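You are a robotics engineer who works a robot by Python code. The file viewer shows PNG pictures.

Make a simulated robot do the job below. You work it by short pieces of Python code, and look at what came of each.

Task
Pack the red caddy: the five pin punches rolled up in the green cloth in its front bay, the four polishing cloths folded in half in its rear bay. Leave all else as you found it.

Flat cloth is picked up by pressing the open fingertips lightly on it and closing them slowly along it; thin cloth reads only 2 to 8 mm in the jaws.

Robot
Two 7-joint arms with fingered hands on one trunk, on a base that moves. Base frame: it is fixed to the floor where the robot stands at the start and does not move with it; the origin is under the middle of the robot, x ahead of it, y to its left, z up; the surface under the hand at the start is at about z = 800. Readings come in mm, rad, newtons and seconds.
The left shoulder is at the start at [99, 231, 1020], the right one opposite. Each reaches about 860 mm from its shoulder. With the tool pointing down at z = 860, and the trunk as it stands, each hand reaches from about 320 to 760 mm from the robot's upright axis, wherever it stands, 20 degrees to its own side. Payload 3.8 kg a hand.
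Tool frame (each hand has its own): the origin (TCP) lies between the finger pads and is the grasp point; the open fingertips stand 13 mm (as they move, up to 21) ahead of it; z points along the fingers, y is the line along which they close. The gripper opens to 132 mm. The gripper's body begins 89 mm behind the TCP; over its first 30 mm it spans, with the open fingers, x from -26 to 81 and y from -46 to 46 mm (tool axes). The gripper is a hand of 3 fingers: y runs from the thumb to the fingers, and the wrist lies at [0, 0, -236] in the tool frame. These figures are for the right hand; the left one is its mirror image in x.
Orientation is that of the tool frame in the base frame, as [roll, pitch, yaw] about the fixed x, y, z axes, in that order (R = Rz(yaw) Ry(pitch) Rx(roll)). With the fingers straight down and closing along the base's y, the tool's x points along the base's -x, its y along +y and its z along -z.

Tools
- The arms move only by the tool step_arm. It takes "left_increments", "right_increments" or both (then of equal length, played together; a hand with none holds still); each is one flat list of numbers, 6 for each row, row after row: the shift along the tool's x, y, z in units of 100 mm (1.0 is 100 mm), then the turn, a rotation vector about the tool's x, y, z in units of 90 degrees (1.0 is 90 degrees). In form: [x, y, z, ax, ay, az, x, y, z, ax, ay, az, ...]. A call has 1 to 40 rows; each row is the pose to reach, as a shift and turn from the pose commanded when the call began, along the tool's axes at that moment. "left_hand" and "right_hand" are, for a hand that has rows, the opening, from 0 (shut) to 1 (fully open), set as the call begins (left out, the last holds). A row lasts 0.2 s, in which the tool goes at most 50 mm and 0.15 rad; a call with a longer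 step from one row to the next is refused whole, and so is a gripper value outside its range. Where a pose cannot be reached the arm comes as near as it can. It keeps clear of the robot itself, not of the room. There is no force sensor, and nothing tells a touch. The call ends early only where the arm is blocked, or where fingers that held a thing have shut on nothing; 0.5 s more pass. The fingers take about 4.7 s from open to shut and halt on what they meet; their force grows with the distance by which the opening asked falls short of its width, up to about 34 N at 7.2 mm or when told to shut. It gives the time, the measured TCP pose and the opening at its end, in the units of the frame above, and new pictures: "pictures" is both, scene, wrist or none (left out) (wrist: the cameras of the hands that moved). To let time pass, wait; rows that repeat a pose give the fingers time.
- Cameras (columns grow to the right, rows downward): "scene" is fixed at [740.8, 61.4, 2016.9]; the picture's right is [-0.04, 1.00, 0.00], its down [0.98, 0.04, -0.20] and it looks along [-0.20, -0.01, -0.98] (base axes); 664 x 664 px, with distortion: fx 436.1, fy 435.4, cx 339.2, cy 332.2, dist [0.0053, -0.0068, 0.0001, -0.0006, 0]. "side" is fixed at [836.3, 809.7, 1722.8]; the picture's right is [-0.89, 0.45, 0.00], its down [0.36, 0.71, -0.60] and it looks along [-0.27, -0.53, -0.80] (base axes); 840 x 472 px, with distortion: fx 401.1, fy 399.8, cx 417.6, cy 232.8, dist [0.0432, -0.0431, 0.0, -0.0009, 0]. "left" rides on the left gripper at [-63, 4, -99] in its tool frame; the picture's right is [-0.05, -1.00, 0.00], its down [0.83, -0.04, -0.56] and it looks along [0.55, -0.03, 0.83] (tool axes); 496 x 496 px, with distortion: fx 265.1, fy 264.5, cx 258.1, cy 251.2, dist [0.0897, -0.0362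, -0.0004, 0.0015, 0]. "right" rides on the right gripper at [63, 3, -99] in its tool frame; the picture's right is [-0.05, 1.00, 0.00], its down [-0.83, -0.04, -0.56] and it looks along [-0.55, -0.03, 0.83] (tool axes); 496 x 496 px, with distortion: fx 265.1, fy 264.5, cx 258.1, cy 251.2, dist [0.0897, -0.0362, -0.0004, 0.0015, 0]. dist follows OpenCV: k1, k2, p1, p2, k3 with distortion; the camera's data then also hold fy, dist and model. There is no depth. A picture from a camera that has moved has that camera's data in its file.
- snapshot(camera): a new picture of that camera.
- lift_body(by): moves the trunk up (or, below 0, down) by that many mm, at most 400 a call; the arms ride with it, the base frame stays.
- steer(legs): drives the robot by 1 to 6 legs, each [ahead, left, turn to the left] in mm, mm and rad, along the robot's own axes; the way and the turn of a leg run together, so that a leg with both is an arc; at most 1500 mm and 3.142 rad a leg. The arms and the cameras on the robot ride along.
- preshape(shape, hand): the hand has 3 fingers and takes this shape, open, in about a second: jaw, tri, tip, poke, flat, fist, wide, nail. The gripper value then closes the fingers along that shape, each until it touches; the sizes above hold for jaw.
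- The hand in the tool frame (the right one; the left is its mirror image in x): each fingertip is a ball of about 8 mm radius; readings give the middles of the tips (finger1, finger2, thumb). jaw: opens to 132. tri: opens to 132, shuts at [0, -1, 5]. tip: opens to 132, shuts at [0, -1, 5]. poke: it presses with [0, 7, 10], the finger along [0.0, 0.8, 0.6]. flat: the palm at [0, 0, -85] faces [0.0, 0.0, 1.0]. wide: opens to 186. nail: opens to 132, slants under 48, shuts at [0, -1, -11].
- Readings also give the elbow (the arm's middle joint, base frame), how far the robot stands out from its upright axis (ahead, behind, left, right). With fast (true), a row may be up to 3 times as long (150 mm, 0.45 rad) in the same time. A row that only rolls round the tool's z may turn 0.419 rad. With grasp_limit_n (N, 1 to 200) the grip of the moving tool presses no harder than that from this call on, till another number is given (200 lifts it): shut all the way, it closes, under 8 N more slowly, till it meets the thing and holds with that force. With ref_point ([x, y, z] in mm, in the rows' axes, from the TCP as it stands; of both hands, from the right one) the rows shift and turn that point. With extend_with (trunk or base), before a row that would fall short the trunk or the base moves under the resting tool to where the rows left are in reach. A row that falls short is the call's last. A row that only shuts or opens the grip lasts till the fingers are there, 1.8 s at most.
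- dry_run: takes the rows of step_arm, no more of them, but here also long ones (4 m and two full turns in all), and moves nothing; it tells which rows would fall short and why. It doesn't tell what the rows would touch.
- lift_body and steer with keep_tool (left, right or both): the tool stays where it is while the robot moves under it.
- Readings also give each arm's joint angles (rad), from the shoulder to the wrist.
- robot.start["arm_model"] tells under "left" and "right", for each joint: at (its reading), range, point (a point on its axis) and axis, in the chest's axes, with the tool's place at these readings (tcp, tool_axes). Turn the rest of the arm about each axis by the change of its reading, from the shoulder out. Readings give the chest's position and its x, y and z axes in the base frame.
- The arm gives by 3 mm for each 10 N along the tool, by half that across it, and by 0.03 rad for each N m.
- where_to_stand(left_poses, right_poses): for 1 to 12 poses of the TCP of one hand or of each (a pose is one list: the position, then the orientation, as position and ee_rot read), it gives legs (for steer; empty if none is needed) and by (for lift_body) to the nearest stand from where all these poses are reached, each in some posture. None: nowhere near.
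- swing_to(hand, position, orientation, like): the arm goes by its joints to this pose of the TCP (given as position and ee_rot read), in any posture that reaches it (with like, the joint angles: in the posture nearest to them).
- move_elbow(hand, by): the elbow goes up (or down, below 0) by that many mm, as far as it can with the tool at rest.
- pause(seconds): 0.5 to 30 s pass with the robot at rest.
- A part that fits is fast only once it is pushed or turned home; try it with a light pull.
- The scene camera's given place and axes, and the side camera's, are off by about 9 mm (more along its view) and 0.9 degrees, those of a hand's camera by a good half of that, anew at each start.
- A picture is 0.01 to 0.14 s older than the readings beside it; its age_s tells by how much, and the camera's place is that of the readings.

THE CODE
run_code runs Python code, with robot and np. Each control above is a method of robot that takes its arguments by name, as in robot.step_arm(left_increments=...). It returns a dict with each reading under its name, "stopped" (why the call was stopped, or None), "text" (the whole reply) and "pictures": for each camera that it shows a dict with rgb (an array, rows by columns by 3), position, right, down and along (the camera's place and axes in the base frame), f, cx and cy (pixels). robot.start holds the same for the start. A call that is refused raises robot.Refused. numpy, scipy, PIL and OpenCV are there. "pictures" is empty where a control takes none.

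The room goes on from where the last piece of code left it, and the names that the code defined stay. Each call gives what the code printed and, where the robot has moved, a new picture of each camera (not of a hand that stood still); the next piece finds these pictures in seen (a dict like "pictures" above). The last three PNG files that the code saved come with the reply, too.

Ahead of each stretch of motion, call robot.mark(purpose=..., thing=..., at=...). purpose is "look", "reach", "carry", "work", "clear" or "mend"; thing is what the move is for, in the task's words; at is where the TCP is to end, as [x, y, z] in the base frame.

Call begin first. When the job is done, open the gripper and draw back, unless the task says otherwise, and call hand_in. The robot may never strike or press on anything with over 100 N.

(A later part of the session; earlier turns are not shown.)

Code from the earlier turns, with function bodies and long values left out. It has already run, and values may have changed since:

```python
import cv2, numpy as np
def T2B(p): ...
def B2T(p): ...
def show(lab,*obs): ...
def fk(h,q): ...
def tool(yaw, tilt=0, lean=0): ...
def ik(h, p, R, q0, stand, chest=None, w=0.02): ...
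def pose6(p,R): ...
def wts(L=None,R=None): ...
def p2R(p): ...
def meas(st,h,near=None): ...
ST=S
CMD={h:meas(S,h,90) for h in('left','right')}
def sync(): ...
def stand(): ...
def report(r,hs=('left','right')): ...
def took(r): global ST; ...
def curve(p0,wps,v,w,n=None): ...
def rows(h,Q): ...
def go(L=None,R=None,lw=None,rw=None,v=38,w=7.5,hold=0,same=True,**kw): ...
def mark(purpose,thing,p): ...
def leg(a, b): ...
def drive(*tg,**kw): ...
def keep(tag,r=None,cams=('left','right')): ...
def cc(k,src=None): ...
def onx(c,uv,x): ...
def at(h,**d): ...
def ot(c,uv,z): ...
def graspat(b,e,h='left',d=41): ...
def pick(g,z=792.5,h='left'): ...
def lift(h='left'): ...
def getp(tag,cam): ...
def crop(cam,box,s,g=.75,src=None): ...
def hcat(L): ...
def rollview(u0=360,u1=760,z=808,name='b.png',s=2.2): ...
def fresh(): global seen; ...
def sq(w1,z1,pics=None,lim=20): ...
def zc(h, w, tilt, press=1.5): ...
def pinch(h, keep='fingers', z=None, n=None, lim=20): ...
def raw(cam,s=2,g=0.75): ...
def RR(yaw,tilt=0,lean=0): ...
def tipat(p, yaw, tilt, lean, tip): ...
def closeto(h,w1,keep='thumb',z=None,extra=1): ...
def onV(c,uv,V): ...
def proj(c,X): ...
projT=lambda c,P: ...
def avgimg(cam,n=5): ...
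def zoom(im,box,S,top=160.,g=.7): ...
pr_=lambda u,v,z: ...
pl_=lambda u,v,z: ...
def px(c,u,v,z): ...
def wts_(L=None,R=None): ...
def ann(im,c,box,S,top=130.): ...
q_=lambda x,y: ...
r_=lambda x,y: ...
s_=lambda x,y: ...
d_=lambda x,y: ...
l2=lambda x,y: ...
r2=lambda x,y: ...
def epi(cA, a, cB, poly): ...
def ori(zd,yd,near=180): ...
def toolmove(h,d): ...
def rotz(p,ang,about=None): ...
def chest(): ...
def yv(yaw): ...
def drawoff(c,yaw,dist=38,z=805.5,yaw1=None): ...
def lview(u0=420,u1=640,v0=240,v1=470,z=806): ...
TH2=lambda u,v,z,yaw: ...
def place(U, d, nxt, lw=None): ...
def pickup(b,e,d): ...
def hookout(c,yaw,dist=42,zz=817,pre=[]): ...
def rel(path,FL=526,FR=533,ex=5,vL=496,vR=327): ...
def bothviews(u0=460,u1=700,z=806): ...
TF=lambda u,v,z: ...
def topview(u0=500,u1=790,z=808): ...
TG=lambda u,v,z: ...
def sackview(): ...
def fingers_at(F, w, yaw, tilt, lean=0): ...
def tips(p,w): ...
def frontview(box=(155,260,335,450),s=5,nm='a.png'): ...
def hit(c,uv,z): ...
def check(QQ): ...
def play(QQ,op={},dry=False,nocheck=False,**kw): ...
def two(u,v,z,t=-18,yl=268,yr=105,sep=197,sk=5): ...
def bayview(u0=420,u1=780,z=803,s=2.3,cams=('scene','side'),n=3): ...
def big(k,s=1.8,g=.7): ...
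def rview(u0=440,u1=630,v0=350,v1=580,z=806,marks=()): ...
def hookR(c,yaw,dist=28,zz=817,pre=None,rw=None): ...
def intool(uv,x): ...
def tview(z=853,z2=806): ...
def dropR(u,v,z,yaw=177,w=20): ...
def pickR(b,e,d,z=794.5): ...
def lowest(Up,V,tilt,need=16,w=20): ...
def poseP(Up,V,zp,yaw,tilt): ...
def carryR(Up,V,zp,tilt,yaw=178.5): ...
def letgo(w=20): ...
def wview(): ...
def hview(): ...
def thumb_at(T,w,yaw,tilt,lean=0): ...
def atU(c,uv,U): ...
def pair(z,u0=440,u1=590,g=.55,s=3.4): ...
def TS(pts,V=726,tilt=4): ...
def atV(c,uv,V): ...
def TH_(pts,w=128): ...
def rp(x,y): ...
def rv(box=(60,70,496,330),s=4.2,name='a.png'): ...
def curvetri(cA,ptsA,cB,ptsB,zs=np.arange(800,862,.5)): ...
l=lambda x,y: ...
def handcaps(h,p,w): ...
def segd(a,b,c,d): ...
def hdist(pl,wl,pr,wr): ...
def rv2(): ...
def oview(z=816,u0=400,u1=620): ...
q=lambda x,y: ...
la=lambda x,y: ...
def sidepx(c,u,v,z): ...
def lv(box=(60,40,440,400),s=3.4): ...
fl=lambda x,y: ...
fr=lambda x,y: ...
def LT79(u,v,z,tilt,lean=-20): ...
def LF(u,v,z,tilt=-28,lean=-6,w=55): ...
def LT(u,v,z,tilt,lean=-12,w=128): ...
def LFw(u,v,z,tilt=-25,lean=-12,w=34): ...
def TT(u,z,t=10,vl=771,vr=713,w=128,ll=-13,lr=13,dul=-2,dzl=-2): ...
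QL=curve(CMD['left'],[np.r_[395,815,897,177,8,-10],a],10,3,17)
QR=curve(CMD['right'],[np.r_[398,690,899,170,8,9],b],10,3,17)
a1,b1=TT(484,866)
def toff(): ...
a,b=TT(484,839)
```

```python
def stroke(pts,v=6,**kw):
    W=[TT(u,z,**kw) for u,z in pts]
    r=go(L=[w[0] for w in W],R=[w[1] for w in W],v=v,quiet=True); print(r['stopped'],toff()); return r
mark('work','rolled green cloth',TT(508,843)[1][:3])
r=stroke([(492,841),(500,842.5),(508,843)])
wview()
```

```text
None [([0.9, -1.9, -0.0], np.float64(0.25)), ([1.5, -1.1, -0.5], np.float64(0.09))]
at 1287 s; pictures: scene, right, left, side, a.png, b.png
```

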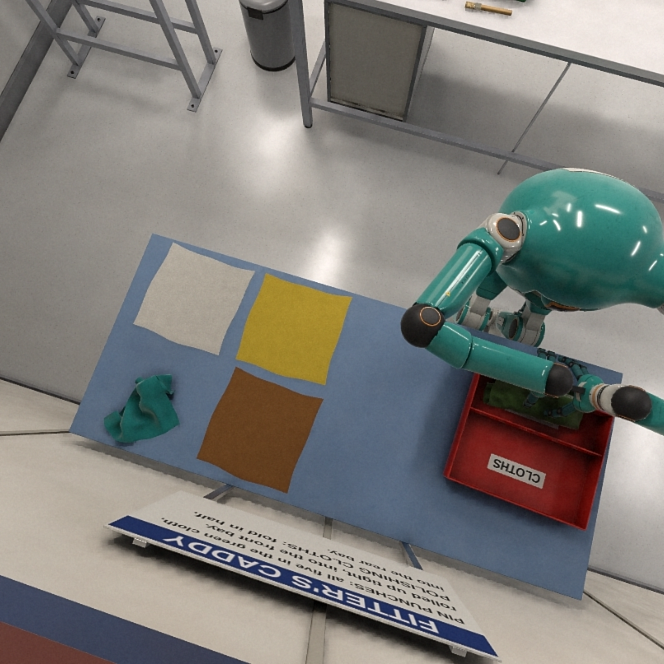

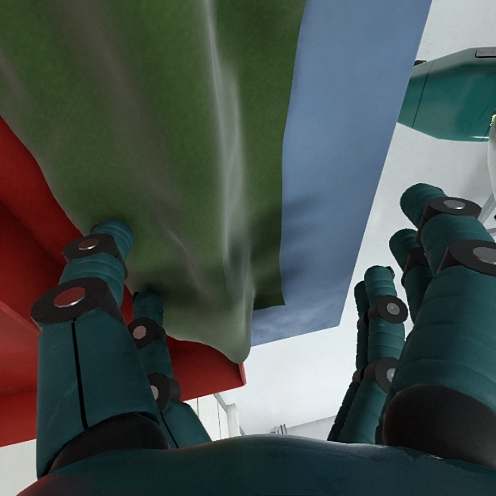

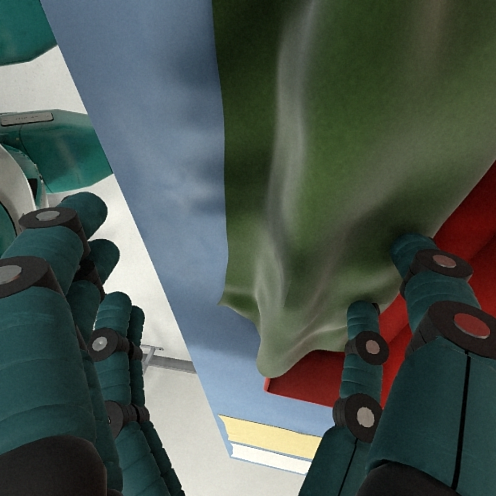

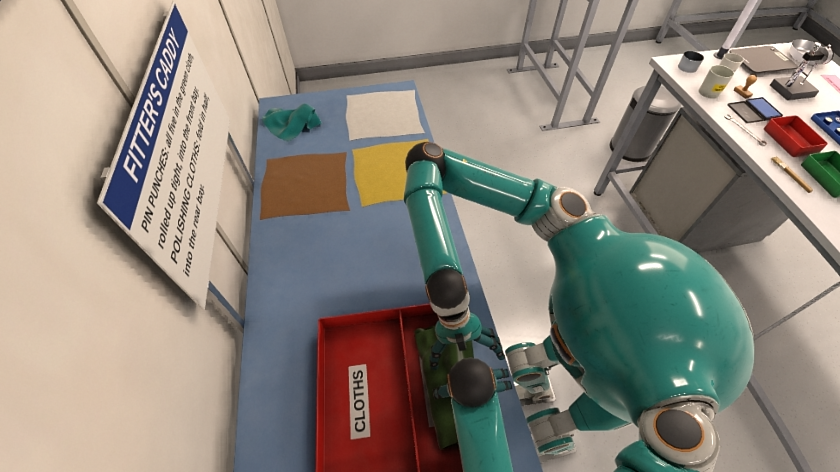

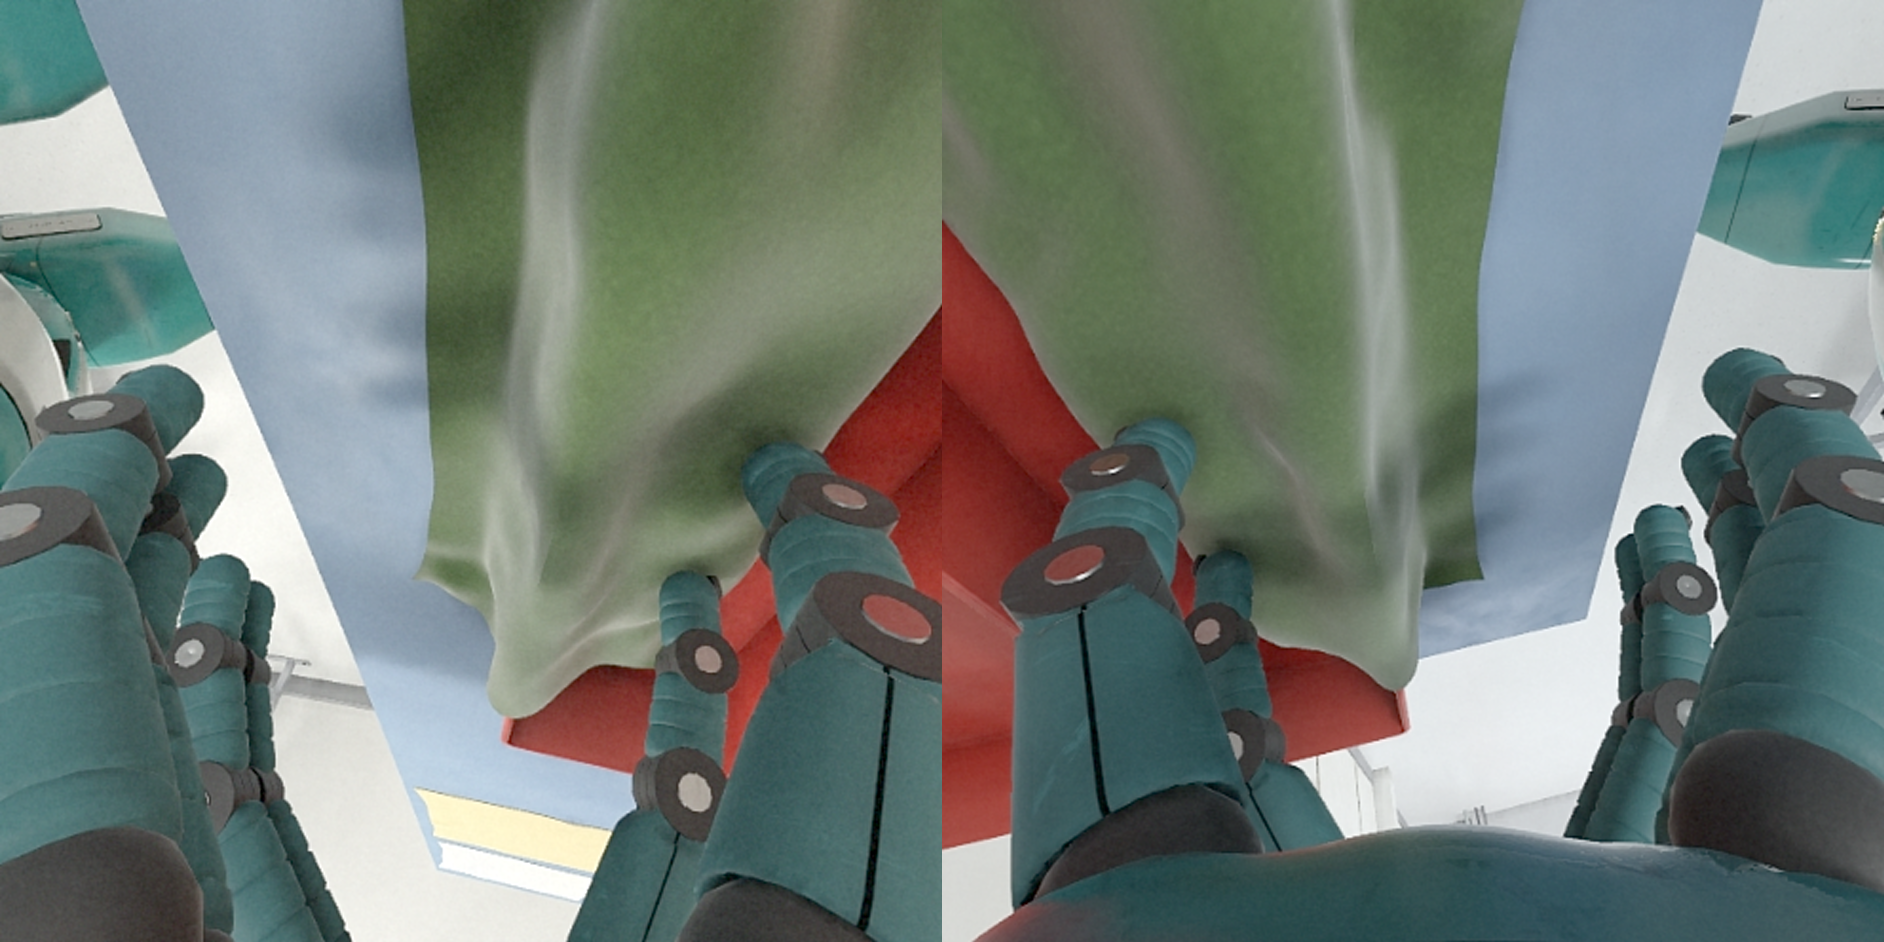

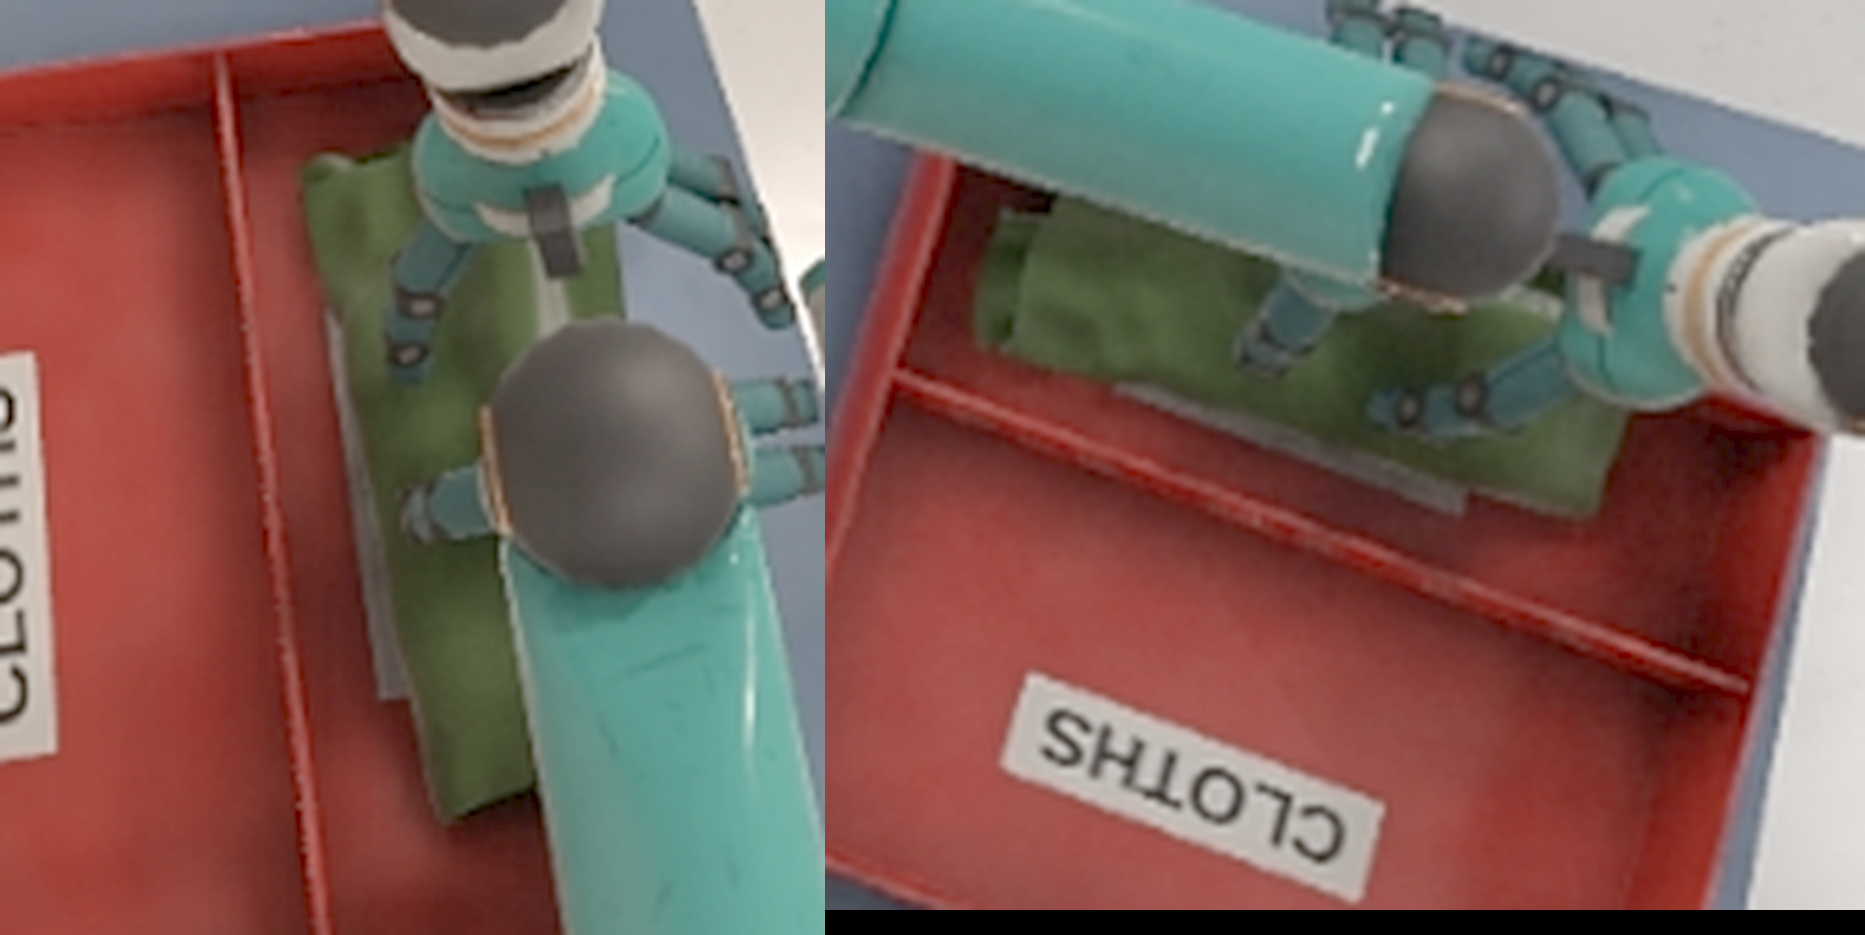

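```python
print(ST['left_width'],ST['right_width'],{k:np.round(v,1).tolist() for k,v in ST.items() if 'tips' in k or 'finger' in k})
c=cc('right'); print('tail edge R', [np.round(ot(c,rp(x,y),803),0).tolist() for x,y in [(1520,10),(1480,290),(1480,575)]])
oview(816,370,600)
```

```text
126.2 128.0 {'left_fingertips': [[-12.0, 71.7, 5.9], [11.8, 72.6, 4.6], [-0.7, -73.3, 4.3]], 'right_fingertips': [[11.4, 72.0, 4.9], [-12.1, 72.3, 4.9], [-0.2, -73.2, 5.0]]}
tail edge R [[403.0, 646.0, 803.0], [413.0, 706.0, 803.0], [418.0, 867.0, 803.0]]
at 1287 s; pictures: b.png
```

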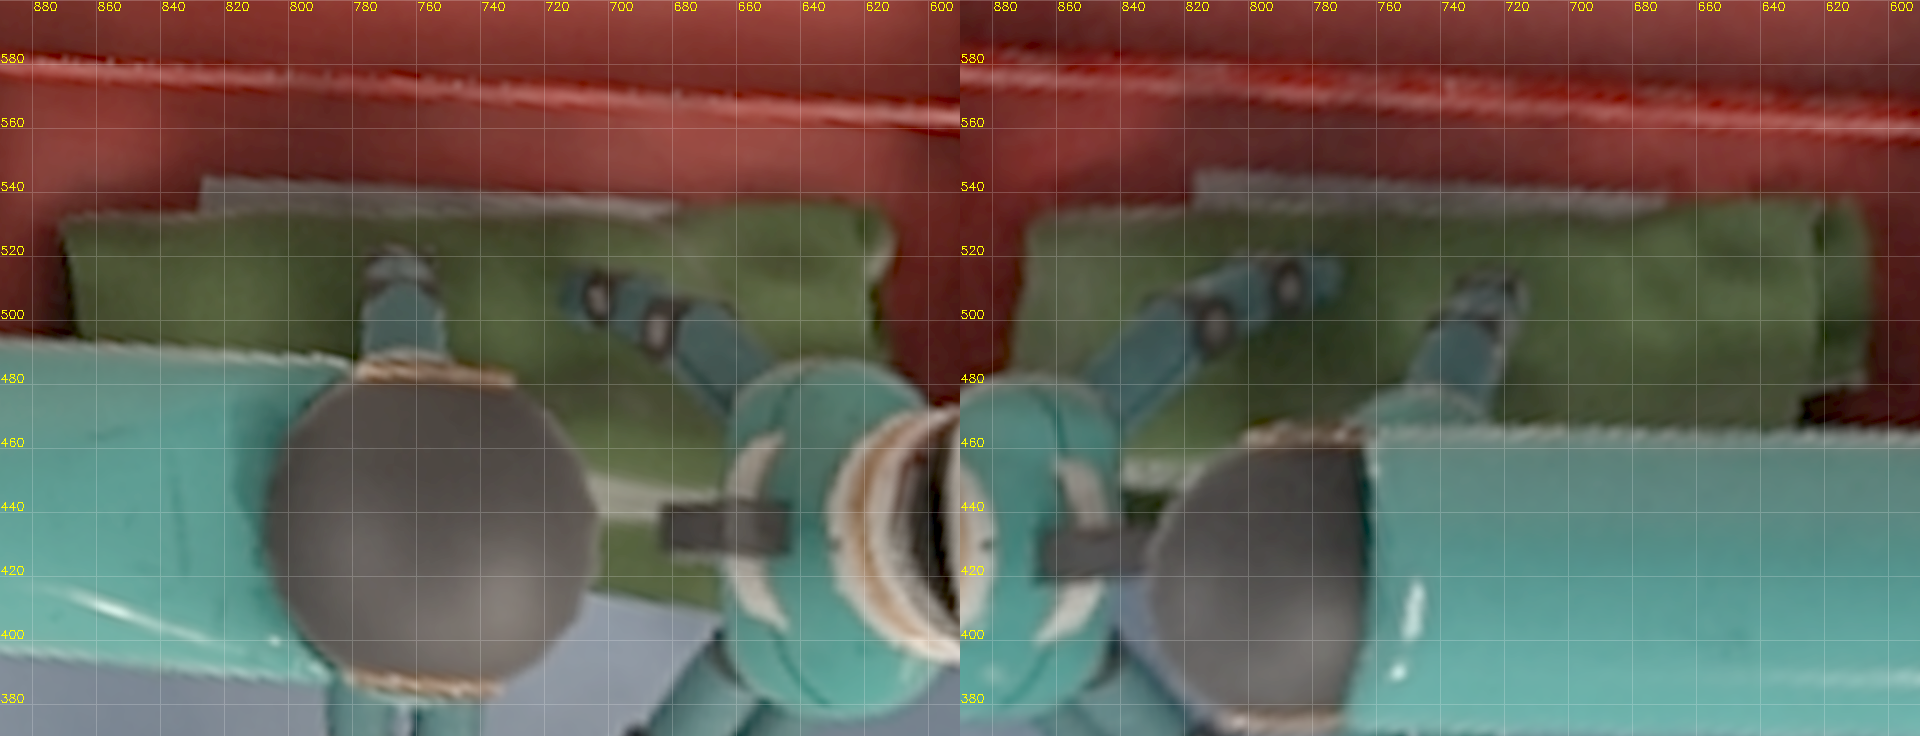

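```python
r=stroke([(509,840.5),(510,838)],v=4)
```

```text
None [([0.7, -1.2, 0.4], np.float64(0.18)), ([1.1, -0.6, 0.2], np.float64(-0.07))]
at 1288 s; pictures: scene, right, left, side
```

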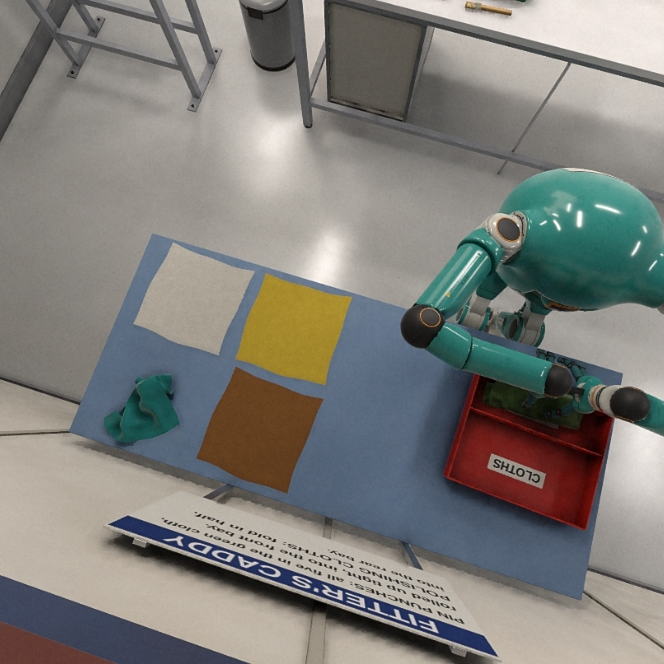

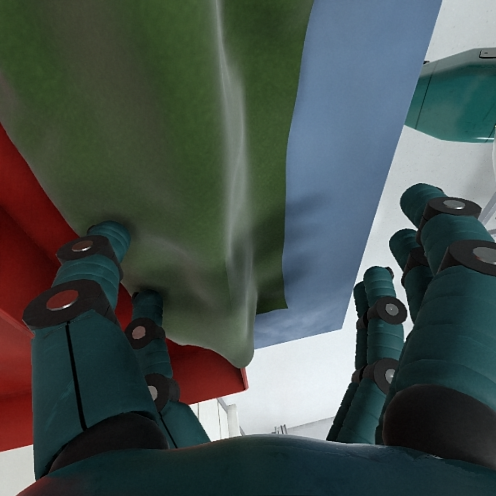

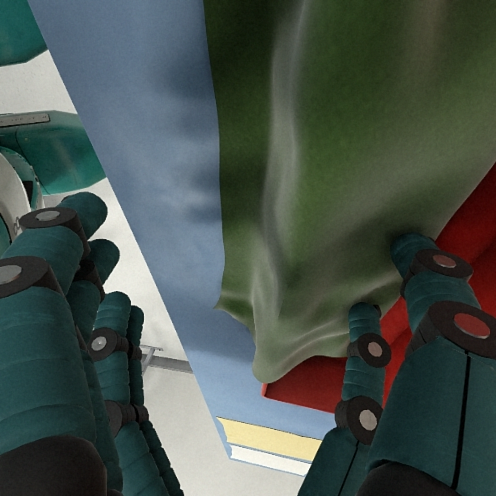

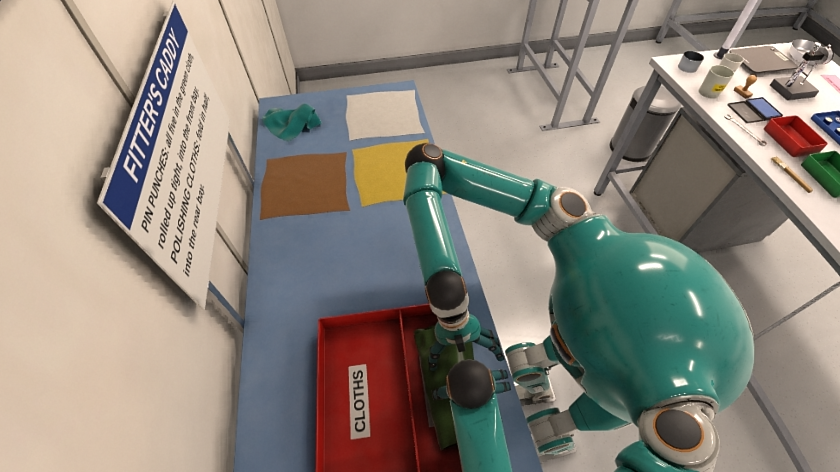

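```python
r=stroke([(510,835.5),(514,832),(518,827)],v=4,dul=-4)
wview()
```

```text
None [([0.5, -1.0, 1.1], np.float64(0.01)), ([1.8, -1.1, 0.1], np.float64(-0.19))]
at 1290 s; pictures: scene, right, left, side, a.png, b.png
```

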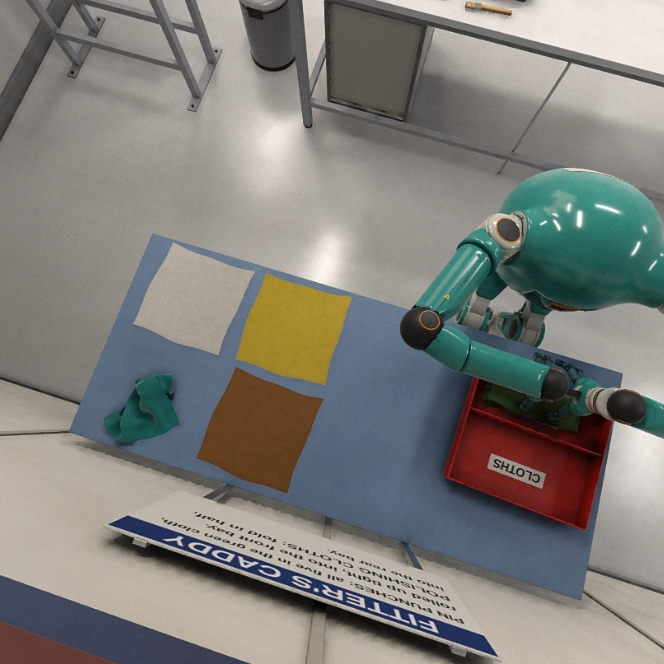

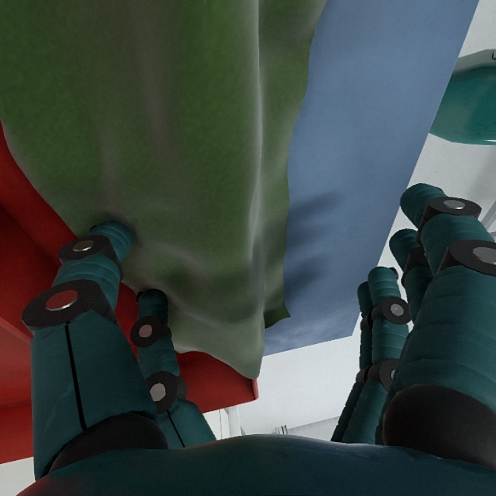

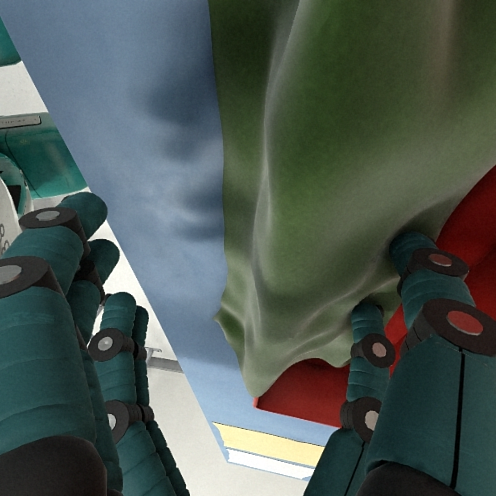

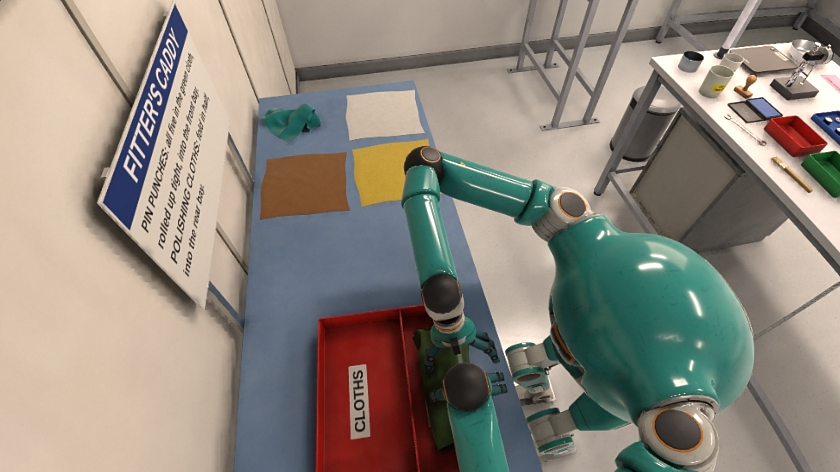

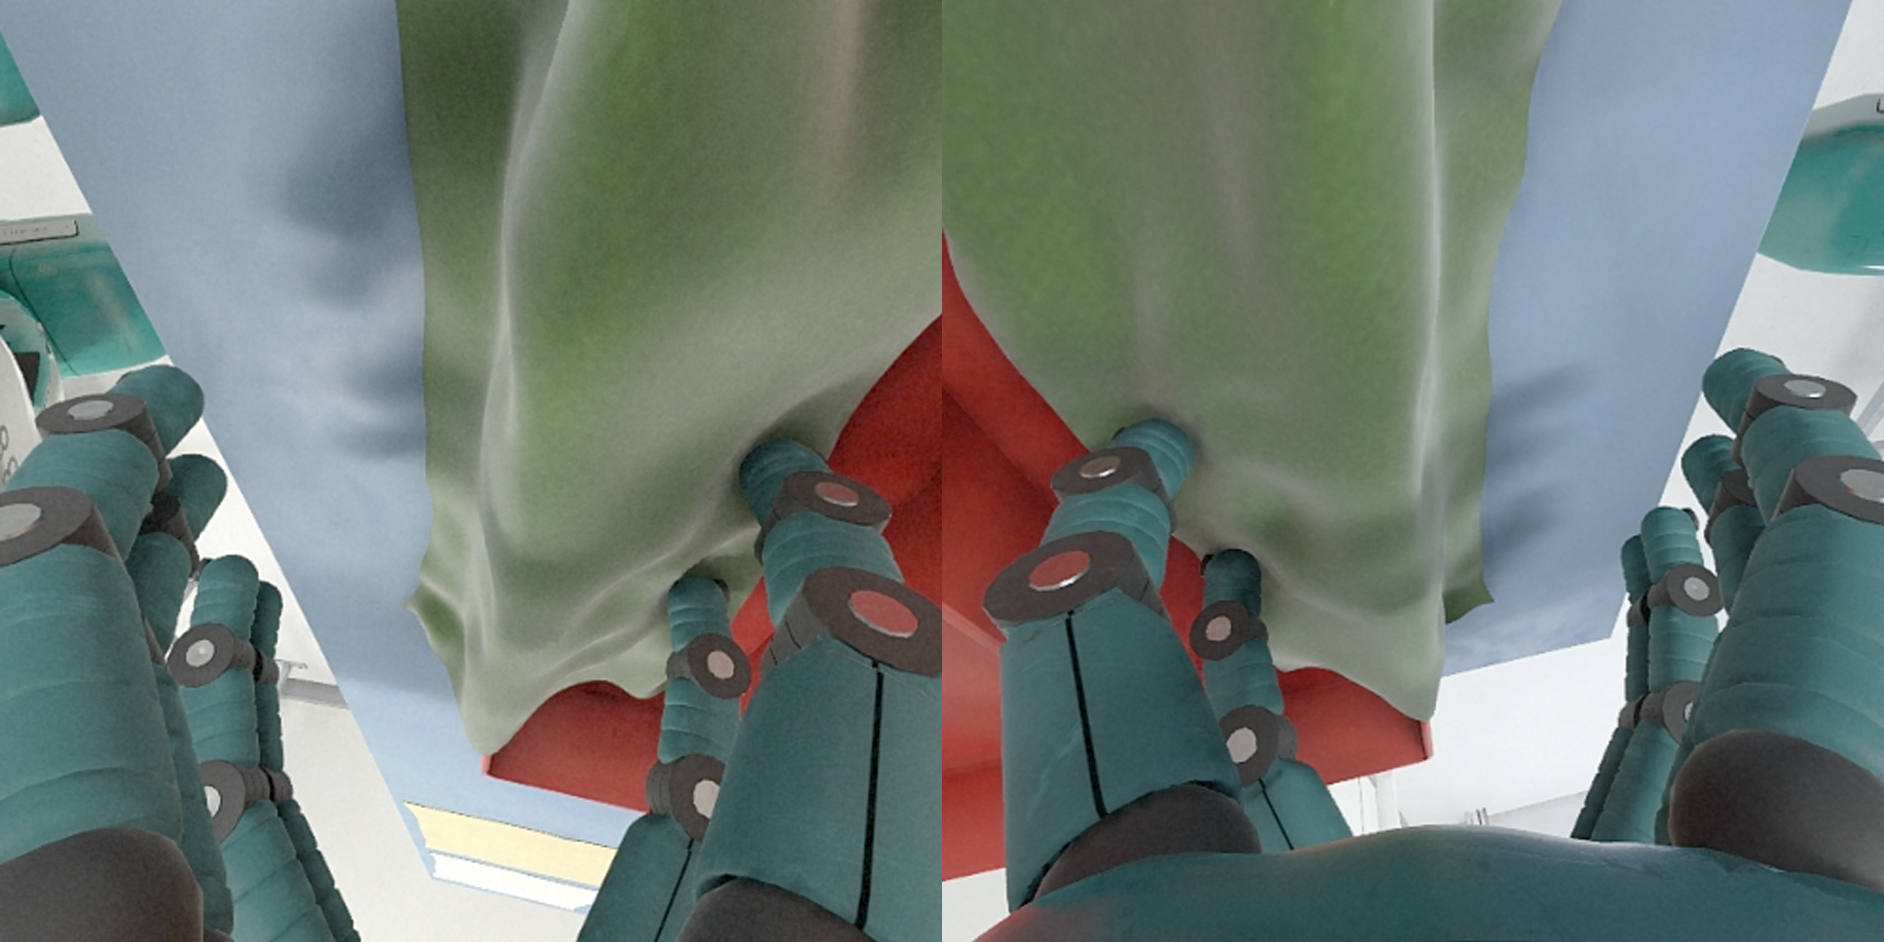

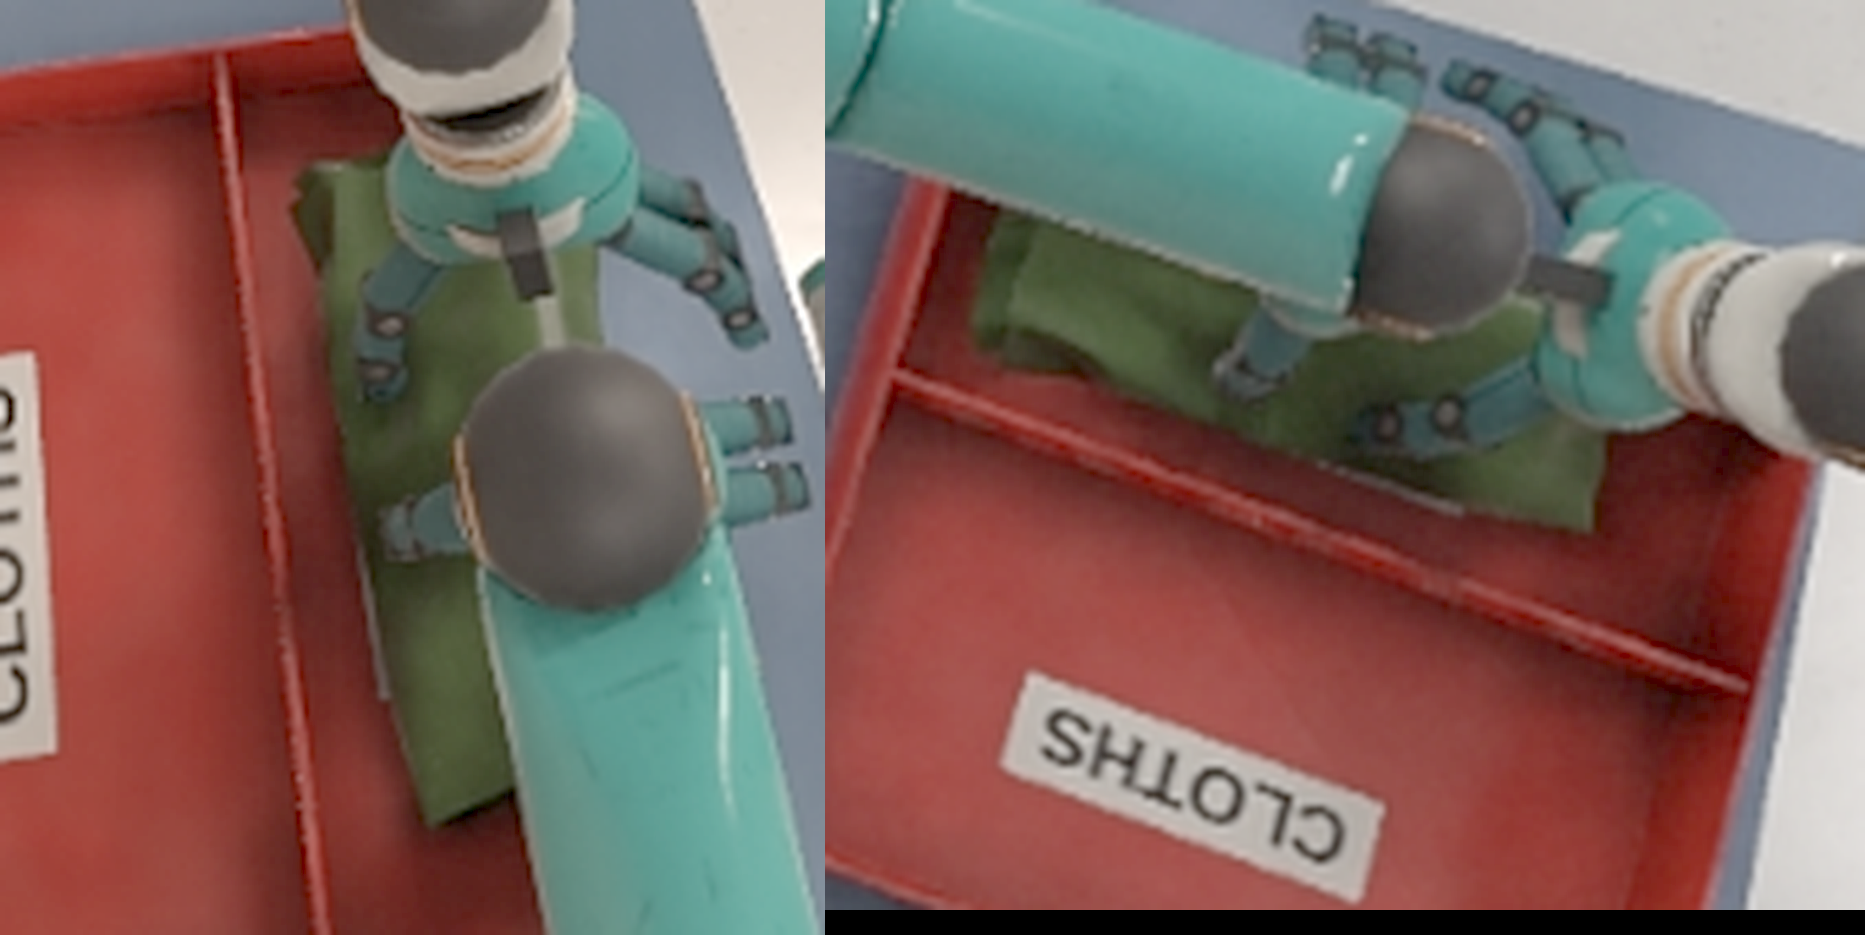

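```python
r=stroke([(522,822),(526,818)],v=5,dul=-4)
mark('reach','rolled green cloth',TT(485,856)[1][:3])
r=stroke([(530,826),(527,850),(508,866),(487,864)],v=16,dul=-4)
wview()
```

```text
None [([0.3, -1.0, 0.6], np.float64(0.12)), ([1.4, -1.1, -0.0], np.float64(-0.07))]
None [([0.9, -1.5, 0.5], np.float64(0.12)), ([0.8, -0.7, -0.1], np.float64(-0.04))]
at 1294 s; pictures: scene, right, left, side, a.png, b.png
```

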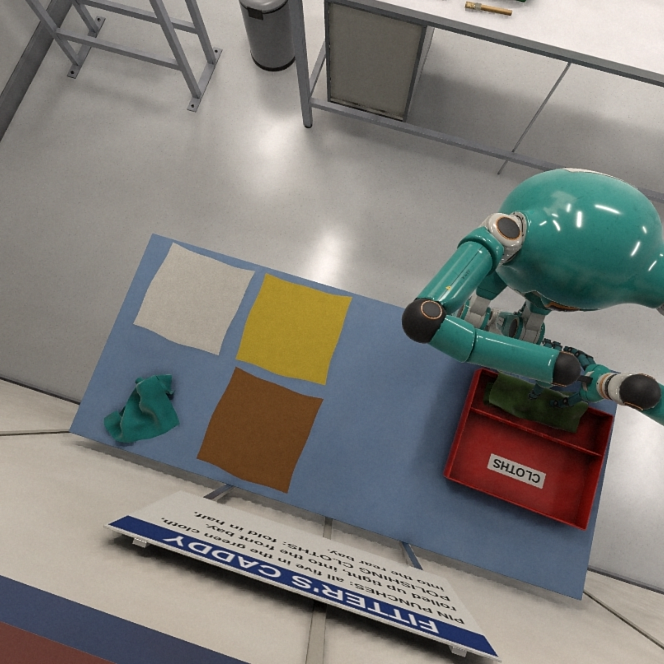

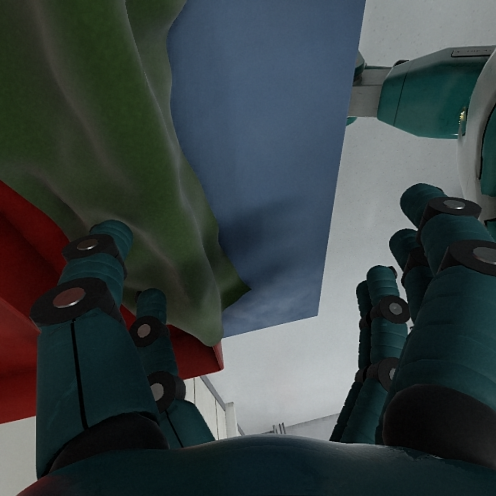

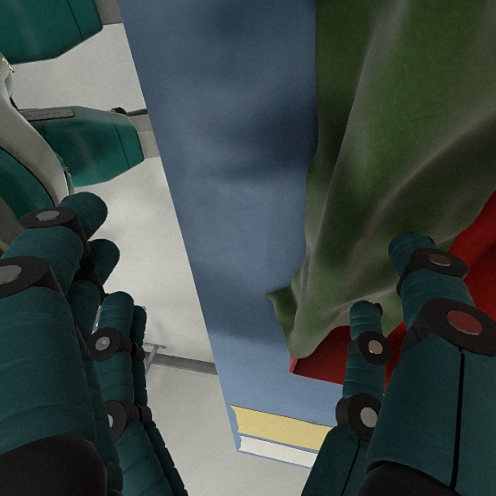

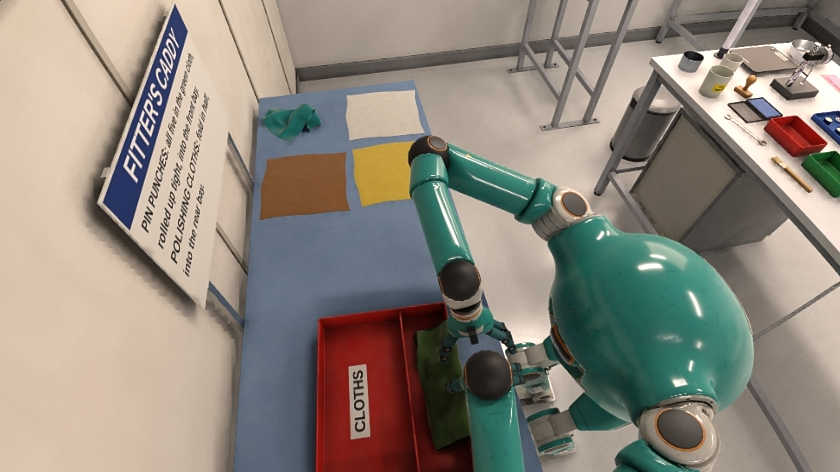

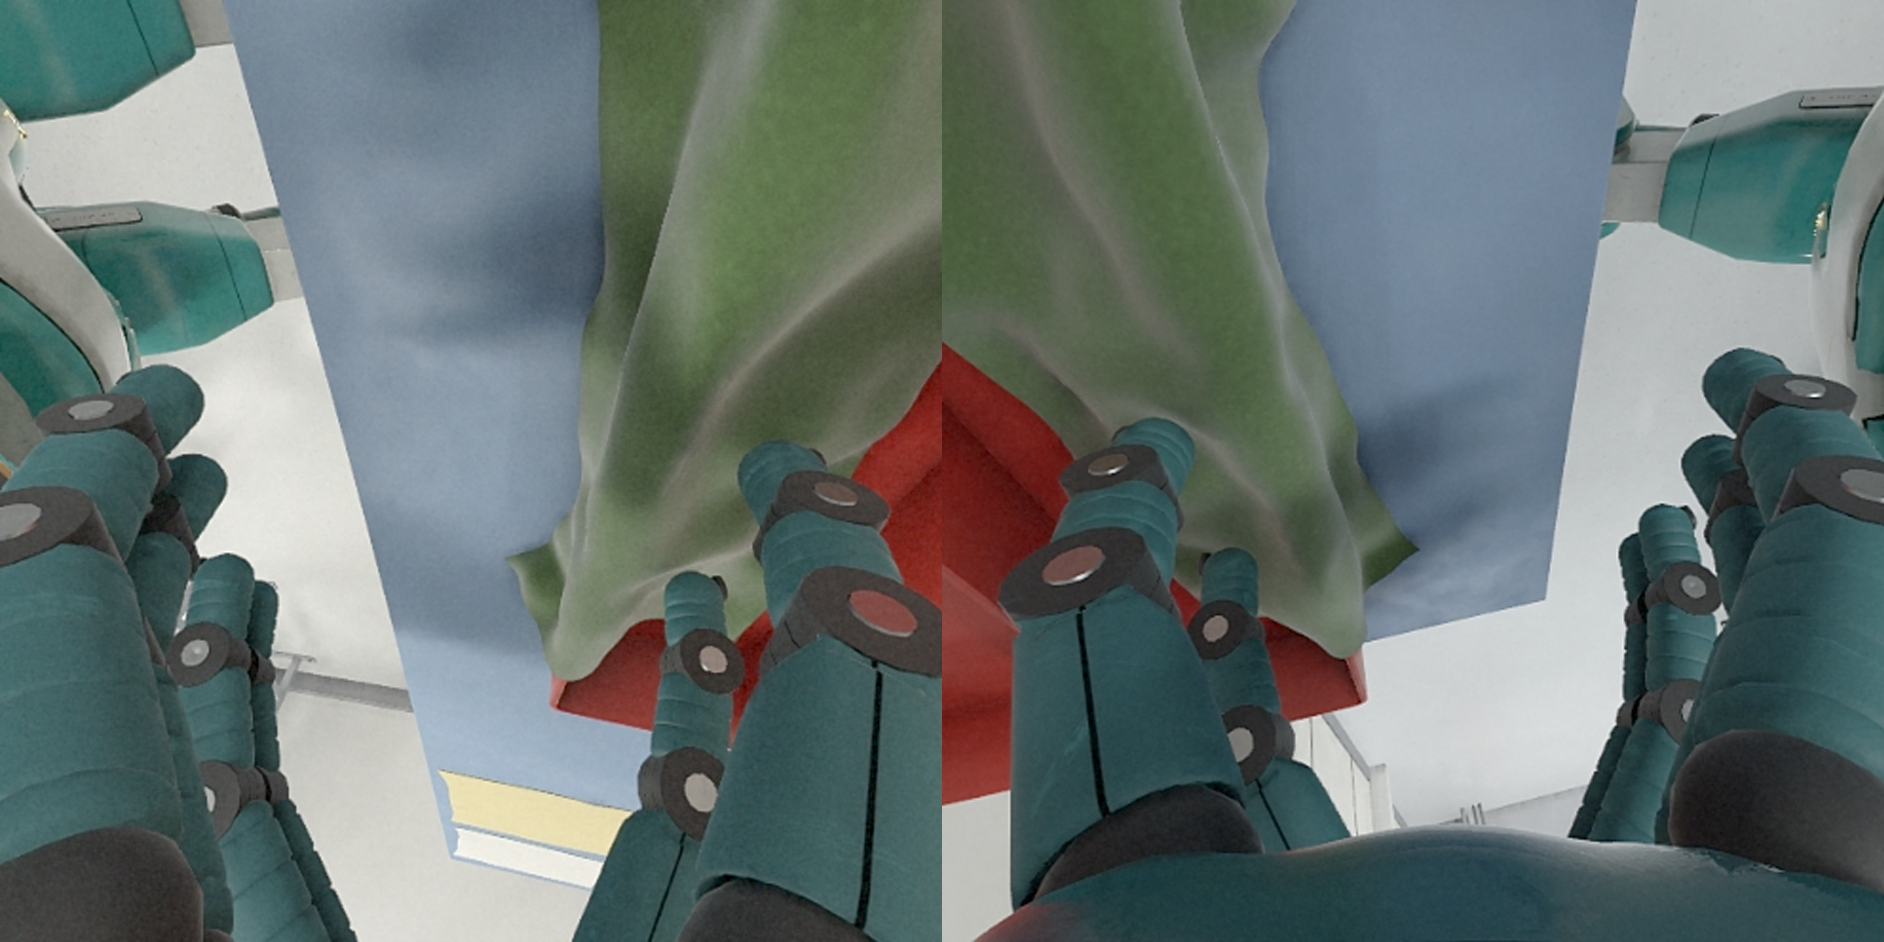

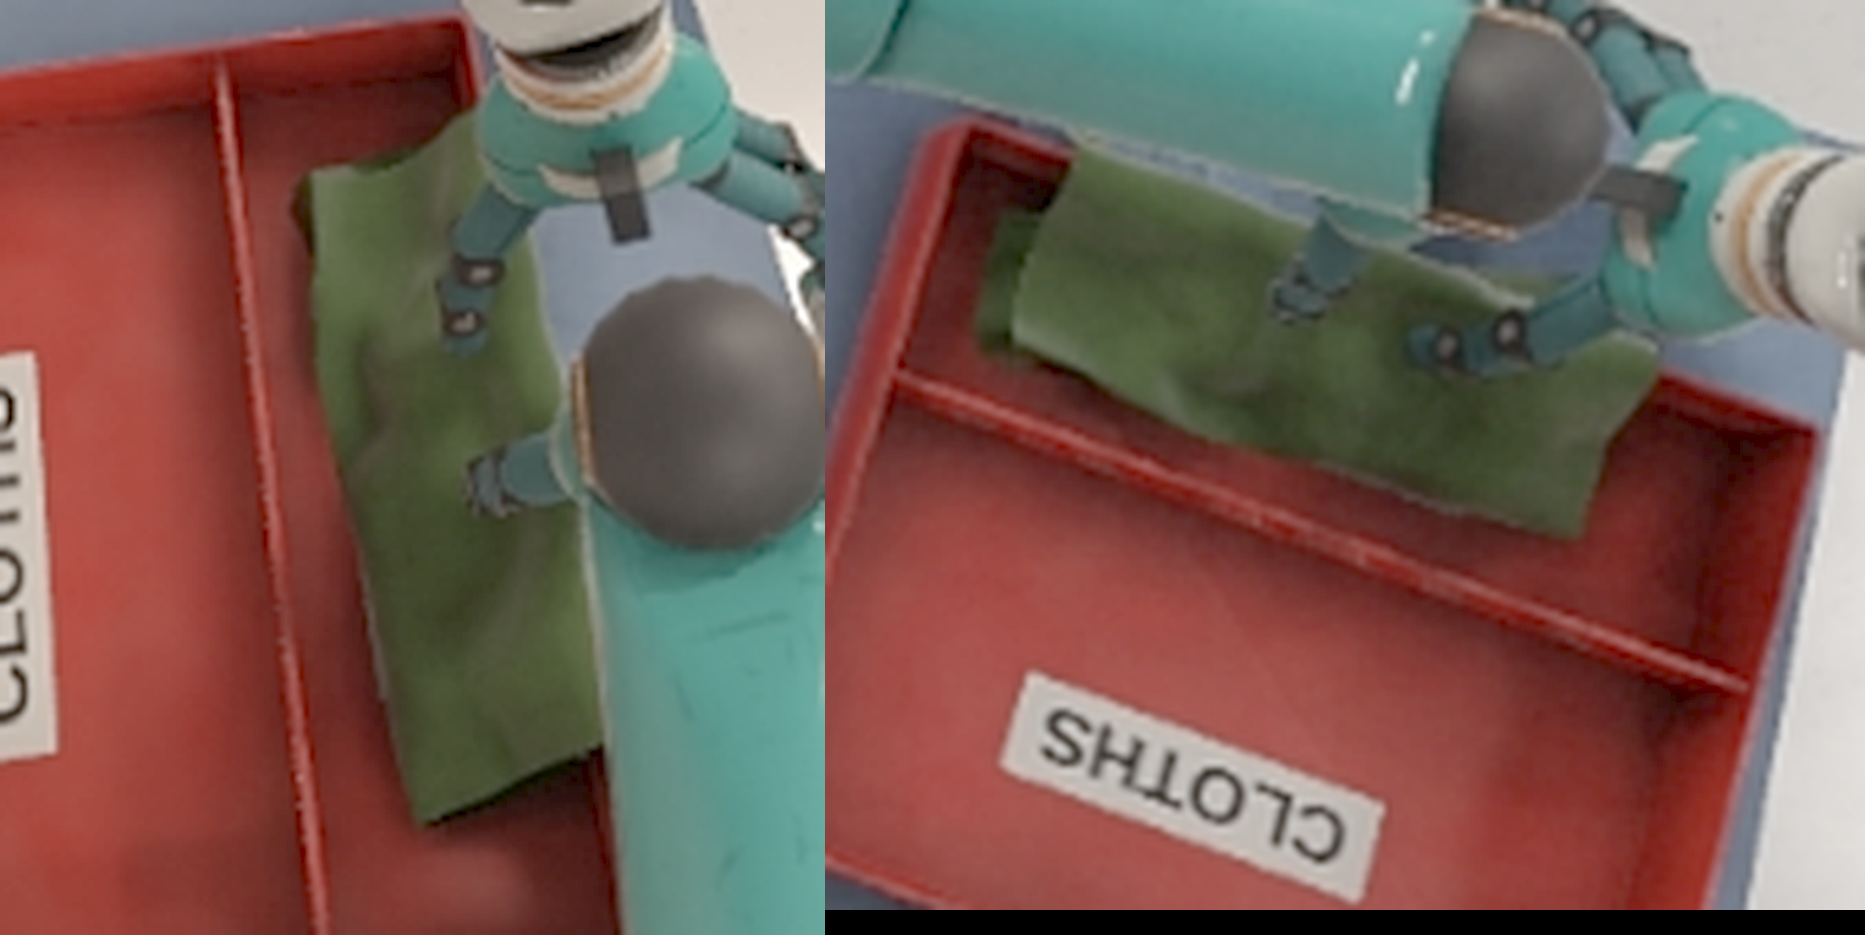

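```python
mark('work','rolled green cloth',TT(521,823)[1][:3])
r=stroke([(485,850),(484,841),(484,838)],v=9,dul=-4)
r=stroke([(492,838),(501,838),(508,836)],v=5,dul=-4)
wview()
```

```text
None [([1.0, -2.0, 2.9], np.float64(-0.37)), ([1.1, -0.3, 2.5], np.float64(-0.7))]
None [([0.7, -1.5, 1.8], np.float64(-0.09)), ([0.6, -1.1, 0.9], np.float64(-0.19))]
at 1298 s; pictures: scene, right, left, side, a.png, b.png
```

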